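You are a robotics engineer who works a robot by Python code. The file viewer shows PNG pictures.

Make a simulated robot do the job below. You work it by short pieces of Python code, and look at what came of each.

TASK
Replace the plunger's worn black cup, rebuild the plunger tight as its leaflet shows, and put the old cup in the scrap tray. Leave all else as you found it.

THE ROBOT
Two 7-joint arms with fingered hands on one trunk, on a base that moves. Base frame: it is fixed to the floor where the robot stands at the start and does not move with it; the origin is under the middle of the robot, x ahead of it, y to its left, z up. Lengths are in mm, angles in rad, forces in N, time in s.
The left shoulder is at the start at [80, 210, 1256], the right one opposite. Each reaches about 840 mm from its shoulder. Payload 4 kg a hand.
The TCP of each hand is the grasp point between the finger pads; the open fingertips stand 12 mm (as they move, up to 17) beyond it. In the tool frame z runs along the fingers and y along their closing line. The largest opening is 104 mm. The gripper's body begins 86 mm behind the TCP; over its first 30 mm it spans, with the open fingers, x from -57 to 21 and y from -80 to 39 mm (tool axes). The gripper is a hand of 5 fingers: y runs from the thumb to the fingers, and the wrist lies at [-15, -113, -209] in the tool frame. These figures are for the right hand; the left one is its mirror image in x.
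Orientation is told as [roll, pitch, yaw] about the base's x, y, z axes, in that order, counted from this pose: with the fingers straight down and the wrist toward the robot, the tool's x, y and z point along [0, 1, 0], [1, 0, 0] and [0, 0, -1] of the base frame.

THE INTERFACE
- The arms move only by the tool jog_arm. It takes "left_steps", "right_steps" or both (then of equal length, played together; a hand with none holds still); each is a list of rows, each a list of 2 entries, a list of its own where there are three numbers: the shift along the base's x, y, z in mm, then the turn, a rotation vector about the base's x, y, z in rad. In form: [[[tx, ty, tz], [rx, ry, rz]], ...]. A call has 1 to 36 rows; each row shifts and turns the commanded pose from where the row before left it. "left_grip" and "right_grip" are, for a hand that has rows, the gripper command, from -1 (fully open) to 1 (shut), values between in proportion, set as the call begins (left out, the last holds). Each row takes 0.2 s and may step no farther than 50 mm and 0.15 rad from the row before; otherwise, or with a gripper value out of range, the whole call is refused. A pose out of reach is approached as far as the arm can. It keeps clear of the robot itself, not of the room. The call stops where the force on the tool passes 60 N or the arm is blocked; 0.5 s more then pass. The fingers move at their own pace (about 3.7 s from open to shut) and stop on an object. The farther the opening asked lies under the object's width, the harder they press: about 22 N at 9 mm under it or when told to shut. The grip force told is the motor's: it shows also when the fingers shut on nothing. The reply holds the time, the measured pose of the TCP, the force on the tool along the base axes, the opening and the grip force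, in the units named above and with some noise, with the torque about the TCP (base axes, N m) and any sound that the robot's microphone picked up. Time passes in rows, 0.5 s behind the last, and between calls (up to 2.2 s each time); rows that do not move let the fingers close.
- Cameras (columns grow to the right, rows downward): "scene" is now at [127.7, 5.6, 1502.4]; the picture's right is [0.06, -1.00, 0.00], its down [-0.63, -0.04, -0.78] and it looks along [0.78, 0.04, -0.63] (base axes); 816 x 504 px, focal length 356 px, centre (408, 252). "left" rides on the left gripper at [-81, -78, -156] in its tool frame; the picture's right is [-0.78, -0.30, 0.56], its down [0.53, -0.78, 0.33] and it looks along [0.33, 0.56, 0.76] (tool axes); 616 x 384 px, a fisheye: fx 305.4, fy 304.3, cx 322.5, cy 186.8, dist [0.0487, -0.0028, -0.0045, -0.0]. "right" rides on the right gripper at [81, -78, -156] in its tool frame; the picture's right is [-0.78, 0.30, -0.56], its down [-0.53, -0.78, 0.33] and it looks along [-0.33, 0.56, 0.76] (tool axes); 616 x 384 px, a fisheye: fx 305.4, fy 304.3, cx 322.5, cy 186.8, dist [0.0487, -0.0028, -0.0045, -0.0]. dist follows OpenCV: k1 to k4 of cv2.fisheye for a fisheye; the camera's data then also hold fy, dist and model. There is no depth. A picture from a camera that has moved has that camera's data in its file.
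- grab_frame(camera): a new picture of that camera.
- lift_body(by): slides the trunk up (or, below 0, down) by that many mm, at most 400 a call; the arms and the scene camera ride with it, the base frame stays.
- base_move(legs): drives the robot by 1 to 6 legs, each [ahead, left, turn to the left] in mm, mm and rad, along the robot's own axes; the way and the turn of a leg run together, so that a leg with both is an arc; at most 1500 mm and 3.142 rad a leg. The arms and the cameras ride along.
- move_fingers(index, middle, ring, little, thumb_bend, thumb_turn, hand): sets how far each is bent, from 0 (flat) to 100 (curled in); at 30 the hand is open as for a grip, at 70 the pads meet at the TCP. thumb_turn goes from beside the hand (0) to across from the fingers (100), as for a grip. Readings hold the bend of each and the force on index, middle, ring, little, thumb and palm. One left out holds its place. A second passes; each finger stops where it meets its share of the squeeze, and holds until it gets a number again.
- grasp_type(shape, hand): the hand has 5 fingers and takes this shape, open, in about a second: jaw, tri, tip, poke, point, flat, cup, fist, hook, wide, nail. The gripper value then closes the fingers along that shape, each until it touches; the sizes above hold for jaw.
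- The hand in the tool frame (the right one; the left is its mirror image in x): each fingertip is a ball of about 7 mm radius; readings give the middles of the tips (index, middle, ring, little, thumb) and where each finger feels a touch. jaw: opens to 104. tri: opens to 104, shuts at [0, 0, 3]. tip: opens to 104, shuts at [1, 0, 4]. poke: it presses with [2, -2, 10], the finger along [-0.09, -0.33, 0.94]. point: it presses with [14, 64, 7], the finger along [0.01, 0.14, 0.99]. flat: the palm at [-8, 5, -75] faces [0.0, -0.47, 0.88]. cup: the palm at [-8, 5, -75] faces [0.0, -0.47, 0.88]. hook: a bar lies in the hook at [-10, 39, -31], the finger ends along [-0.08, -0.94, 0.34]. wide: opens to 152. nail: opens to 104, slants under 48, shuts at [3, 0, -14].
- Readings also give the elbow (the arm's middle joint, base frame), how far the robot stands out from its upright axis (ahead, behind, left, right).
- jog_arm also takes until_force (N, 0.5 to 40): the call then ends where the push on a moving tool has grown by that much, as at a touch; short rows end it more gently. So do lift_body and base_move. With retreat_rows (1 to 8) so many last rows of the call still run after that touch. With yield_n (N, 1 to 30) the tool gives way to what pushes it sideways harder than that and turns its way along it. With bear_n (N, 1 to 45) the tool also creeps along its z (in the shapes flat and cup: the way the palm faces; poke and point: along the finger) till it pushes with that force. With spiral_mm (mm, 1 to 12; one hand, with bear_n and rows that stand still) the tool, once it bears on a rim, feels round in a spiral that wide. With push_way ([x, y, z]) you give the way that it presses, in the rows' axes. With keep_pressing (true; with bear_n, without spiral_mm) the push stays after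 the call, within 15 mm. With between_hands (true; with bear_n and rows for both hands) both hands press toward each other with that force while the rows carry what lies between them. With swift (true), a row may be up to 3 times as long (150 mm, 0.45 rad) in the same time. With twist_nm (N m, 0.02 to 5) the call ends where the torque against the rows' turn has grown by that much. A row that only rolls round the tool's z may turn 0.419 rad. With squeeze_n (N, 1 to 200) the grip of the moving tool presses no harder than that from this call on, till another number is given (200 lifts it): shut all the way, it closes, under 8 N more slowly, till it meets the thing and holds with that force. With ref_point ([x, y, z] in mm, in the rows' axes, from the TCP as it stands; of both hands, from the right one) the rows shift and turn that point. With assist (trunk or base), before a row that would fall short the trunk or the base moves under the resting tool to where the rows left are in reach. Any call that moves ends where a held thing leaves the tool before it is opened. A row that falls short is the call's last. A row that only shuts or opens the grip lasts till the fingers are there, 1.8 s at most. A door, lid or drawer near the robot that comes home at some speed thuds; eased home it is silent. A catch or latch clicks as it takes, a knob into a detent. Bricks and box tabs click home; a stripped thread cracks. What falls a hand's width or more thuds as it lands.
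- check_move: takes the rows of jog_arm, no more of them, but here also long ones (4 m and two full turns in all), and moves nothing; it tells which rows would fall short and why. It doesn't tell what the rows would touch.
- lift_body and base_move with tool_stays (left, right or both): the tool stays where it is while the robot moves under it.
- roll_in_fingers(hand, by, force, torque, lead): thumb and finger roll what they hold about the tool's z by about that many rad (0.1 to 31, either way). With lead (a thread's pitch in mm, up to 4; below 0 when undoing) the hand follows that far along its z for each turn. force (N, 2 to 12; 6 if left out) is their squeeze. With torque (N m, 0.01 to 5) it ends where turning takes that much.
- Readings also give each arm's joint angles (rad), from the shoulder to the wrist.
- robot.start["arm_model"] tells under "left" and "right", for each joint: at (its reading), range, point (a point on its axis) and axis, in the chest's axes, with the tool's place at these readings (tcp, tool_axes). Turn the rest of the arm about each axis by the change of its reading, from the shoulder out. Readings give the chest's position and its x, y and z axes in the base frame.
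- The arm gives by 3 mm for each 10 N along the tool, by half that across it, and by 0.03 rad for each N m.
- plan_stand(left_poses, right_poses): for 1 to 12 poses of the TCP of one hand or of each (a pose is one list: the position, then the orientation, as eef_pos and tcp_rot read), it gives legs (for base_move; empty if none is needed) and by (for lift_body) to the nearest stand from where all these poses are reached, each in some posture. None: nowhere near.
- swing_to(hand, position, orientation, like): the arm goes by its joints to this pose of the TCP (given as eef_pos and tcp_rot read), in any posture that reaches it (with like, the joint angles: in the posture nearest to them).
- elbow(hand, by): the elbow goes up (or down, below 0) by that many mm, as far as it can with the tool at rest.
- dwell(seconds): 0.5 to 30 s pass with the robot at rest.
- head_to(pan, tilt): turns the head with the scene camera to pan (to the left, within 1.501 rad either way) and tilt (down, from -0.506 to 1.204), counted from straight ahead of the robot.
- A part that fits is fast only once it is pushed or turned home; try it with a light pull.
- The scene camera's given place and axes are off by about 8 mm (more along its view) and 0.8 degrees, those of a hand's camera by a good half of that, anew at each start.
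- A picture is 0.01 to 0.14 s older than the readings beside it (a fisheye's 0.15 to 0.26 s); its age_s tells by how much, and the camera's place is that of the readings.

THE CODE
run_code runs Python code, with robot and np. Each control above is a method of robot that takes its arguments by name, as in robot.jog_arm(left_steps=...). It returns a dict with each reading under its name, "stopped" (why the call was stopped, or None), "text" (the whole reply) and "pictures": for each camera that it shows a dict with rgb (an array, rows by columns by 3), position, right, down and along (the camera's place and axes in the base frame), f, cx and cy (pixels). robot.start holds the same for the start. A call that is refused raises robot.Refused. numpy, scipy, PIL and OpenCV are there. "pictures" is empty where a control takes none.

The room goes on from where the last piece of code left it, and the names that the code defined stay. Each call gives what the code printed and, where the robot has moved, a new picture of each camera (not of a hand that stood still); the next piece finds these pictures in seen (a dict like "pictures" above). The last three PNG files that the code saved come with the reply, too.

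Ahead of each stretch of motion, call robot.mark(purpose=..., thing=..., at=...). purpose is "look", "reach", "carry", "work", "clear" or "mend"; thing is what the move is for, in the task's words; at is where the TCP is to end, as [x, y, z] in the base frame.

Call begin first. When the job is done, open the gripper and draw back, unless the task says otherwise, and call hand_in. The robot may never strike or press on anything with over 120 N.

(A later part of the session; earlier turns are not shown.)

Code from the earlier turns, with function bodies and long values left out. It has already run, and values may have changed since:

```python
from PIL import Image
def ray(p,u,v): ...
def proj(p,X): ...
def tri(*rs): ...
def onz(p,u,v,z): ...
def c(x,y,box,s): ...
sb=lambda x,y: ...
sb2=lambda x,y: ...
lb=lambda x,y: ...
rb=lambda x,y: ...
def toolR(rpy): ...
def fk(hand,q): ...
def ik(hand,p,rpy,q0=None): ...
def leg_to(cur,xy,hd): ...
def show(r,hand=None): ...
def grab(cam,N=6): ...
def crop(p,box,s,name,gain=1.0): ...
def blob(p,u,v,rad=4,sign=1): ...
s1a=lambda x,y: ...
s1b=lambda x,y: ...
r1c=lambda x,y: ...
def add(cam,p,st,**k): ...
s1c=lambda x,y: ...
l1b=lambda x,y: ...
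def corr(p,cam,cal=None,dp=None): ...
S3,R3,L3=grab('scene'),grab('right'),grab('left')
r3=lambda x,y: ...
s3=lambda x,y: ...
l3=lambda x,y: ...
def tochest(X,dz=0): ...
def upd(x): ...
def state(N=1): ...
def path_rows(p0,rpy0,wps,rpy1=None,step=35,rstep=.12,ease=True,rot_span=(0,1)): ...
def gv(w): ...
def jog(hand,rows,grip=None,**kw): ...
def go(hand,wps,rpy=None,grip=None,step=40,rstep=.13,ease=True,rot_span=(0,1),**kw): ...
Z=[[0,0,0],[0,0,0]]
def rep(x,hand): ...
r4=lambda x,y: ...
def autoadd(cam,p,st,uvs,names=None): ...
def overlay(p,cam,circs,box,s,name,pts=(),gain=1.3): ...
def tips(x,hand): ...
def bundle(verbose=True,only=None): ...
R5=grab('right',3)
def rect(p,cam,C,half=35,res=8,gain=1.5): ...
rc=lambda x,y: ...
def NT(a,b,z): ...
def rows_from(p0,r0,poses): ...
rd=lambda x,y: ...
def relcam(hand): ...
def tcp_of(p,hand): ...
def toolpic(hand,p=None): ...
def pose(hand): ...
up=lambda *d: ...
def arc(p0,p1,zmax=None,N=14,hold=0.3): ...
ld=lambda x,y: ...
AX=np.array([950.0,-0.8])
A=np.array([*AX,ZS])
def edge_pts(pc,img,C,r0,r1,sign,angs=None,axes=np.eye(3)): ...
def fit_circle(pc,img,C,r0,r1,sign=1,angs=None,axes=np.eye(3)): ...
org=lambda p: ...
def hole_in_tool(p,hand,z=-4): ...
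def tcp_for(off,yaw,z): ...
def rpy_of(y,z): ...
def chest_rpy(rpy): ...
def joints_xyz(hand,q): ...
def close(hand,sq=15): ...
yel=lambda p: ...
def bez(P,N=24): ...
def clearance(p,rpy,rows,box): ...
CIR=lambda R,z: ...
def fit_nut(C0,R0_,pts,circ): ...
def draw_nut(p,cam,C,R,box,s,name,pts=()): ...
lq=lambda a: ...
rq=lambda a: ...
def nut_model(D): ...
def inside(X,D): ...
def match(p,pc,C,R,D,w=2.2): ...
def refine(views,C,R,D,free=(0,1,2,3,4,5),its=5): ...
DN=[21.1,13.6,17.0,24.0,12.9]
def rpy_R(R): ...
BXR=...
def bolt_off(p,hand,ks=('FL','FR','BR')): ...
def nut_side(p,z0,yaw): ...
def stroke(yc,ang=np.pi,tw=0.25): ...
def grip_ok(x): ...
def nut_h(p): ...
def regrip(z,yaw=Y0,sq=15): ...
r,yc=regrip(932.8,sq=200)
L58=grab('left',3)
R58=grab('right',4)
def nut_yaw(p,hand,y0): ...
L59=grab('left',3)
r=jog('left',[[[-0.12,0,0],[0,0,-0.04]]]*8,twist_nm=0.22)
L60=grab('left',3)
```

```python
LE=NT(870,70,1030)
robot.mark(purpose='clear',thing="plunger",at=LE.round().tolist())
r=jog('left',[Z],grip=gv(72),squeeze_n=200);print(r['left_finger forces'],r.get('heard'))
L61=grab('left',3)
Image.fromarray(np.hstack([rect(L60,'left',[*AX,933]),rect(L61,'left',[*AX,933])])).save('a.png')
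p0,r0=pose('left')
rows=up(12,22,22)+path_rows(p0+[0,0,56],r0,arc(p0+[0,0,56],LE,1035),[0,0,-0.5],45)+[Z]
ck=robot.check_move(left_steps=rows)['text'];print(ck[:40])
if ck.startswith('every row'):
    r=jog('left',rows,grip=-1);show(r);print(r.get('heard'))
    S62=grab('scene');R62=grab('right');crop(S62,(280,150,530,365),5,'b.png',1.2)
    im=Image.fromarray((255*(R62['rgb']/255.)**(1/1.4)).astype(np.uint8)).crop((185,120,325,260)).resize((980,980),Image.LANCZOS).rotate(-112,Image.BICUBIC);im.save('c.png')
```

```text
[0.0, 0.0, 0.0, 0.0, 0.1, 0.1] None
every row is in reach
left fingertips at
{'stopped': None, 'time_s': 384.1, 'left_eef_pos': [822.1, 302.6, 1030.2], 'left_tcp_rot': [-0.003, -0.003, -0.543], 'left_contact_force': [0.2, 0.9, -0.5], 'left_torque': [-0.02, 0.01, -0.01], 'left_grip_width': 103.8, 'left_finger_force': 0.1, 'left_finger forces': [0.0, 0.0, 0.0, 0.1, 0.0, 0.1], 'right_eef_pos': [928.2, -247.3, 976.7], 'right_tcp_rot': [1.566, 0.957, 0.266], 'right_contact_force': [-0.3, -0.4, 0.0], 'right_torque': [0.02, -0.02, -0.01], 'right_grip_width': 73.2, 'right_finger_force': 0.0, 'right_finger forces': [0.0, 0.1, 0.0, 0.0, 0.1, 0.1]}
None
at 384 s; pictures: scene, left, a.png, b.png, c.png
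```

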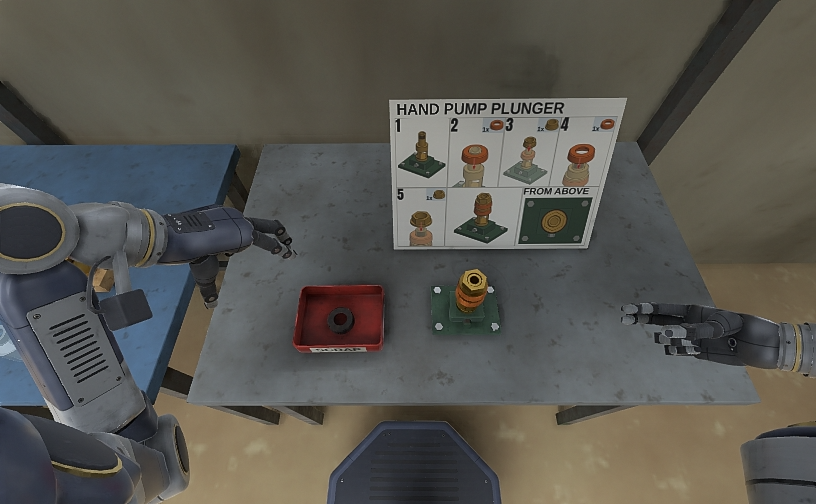

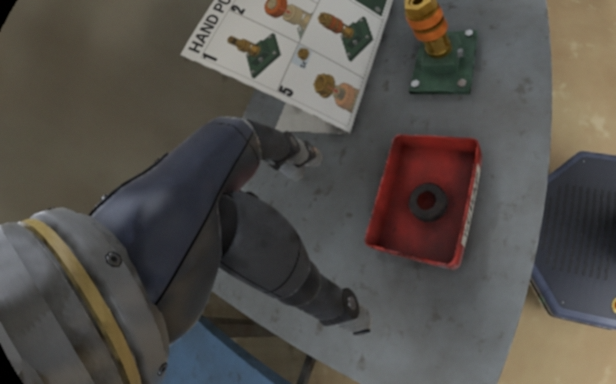

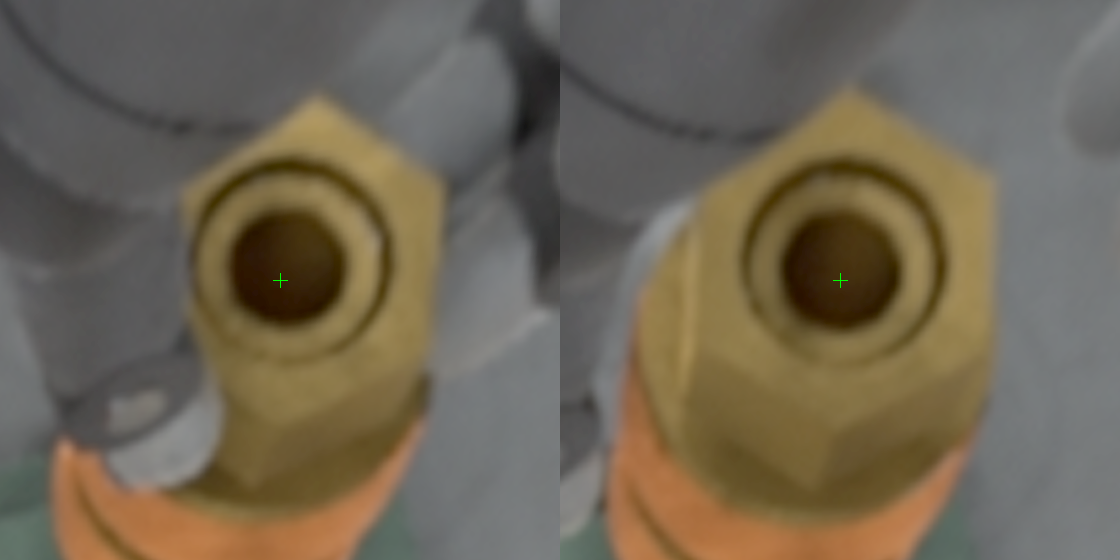

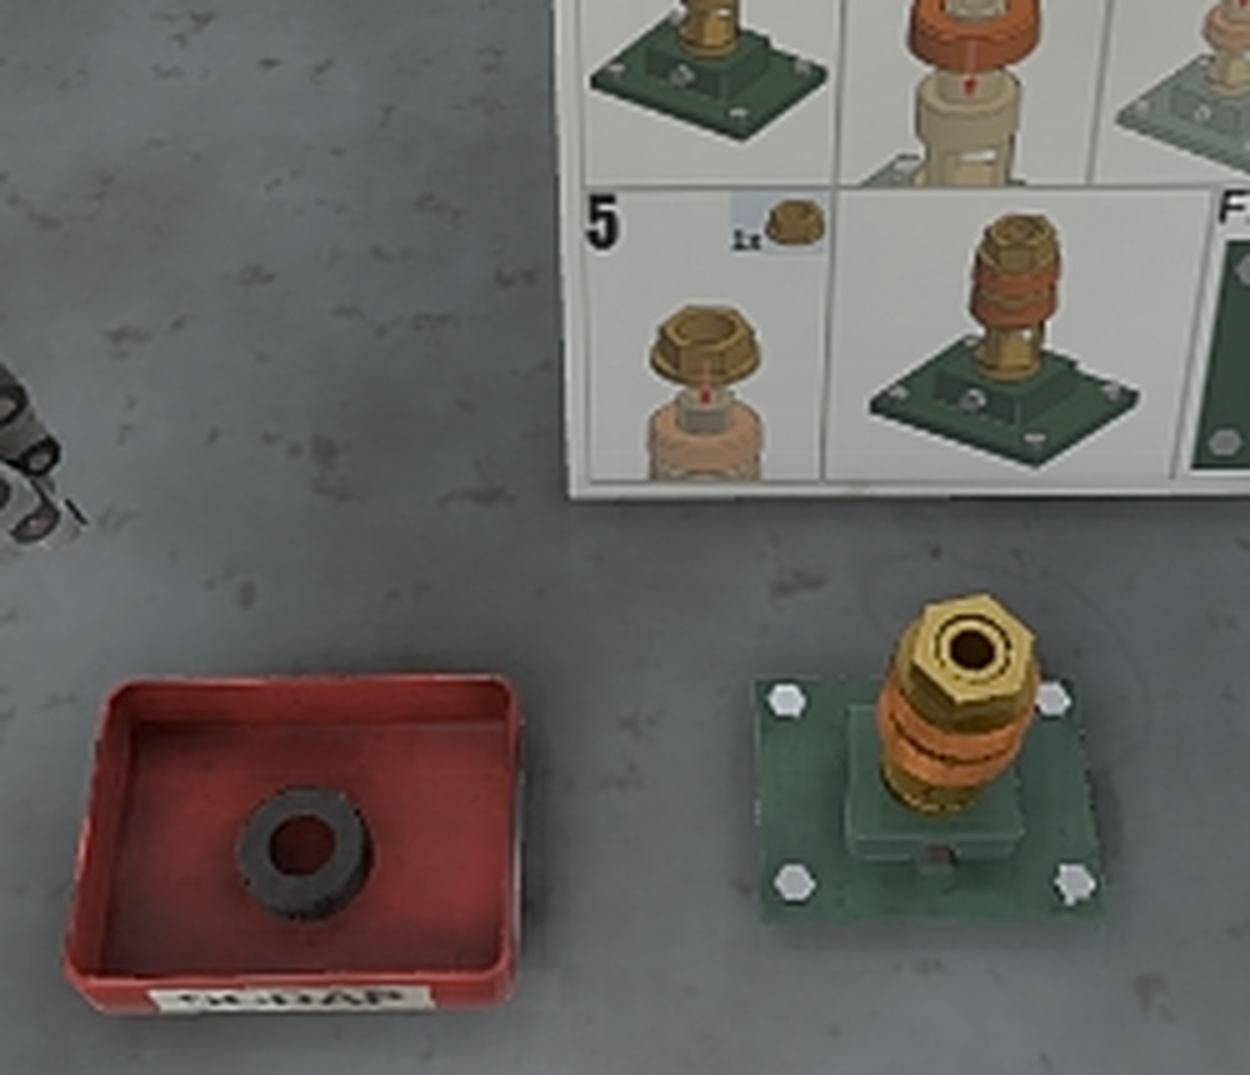

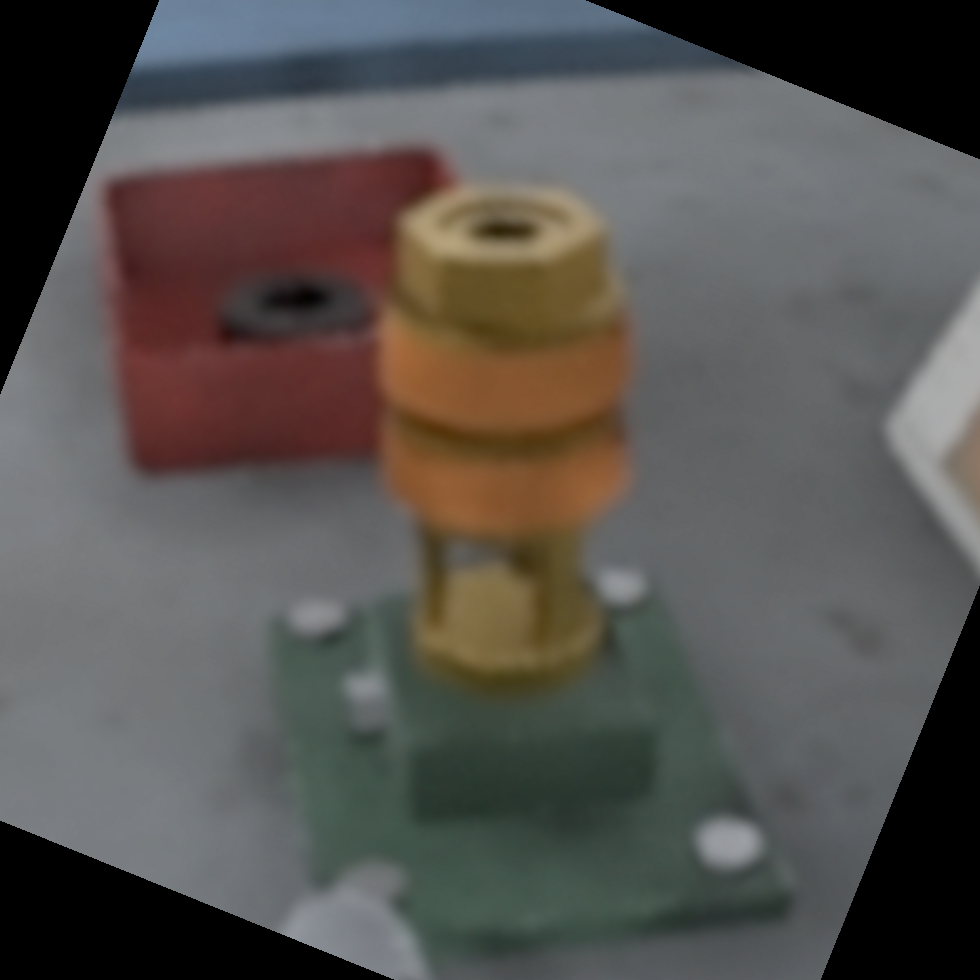

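```python
Image.fromarray(np.hstack([rect(S3,'scene',[*AX,933],res=6),rect(L61,'left',[*AX,933],res=6),rect(S62,'scene',[*AX,933],res=6)])).save('a.png')
Image.fromarray(((S3['rgb'].astype(float)+S62['rgb'])/2).astype(np.uint8)).resize((1428,882)).save('b.png')
```

```text
at 384 s; pictures: a.png, b.png
```

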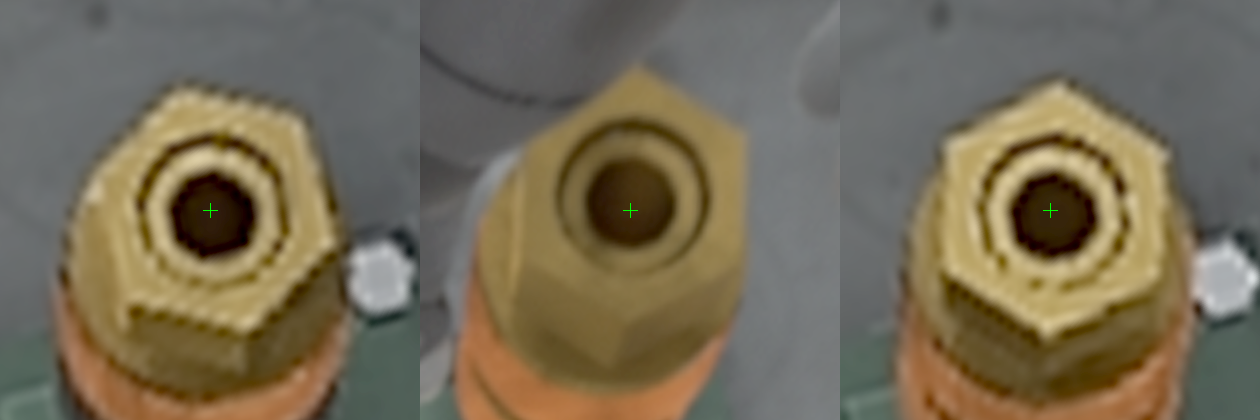

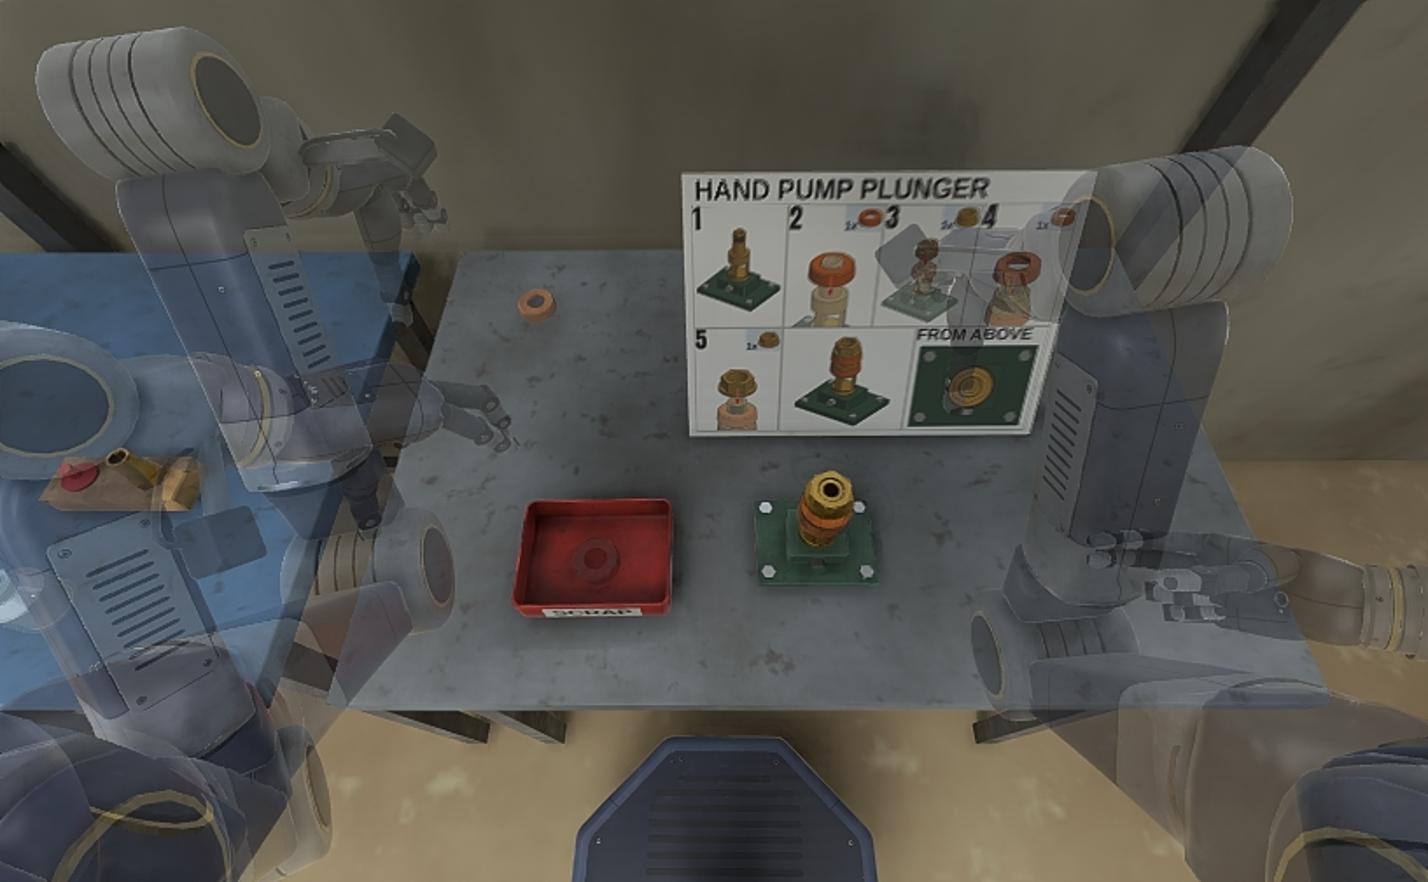

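Request:
hand_in()

```text
Handed in.
```

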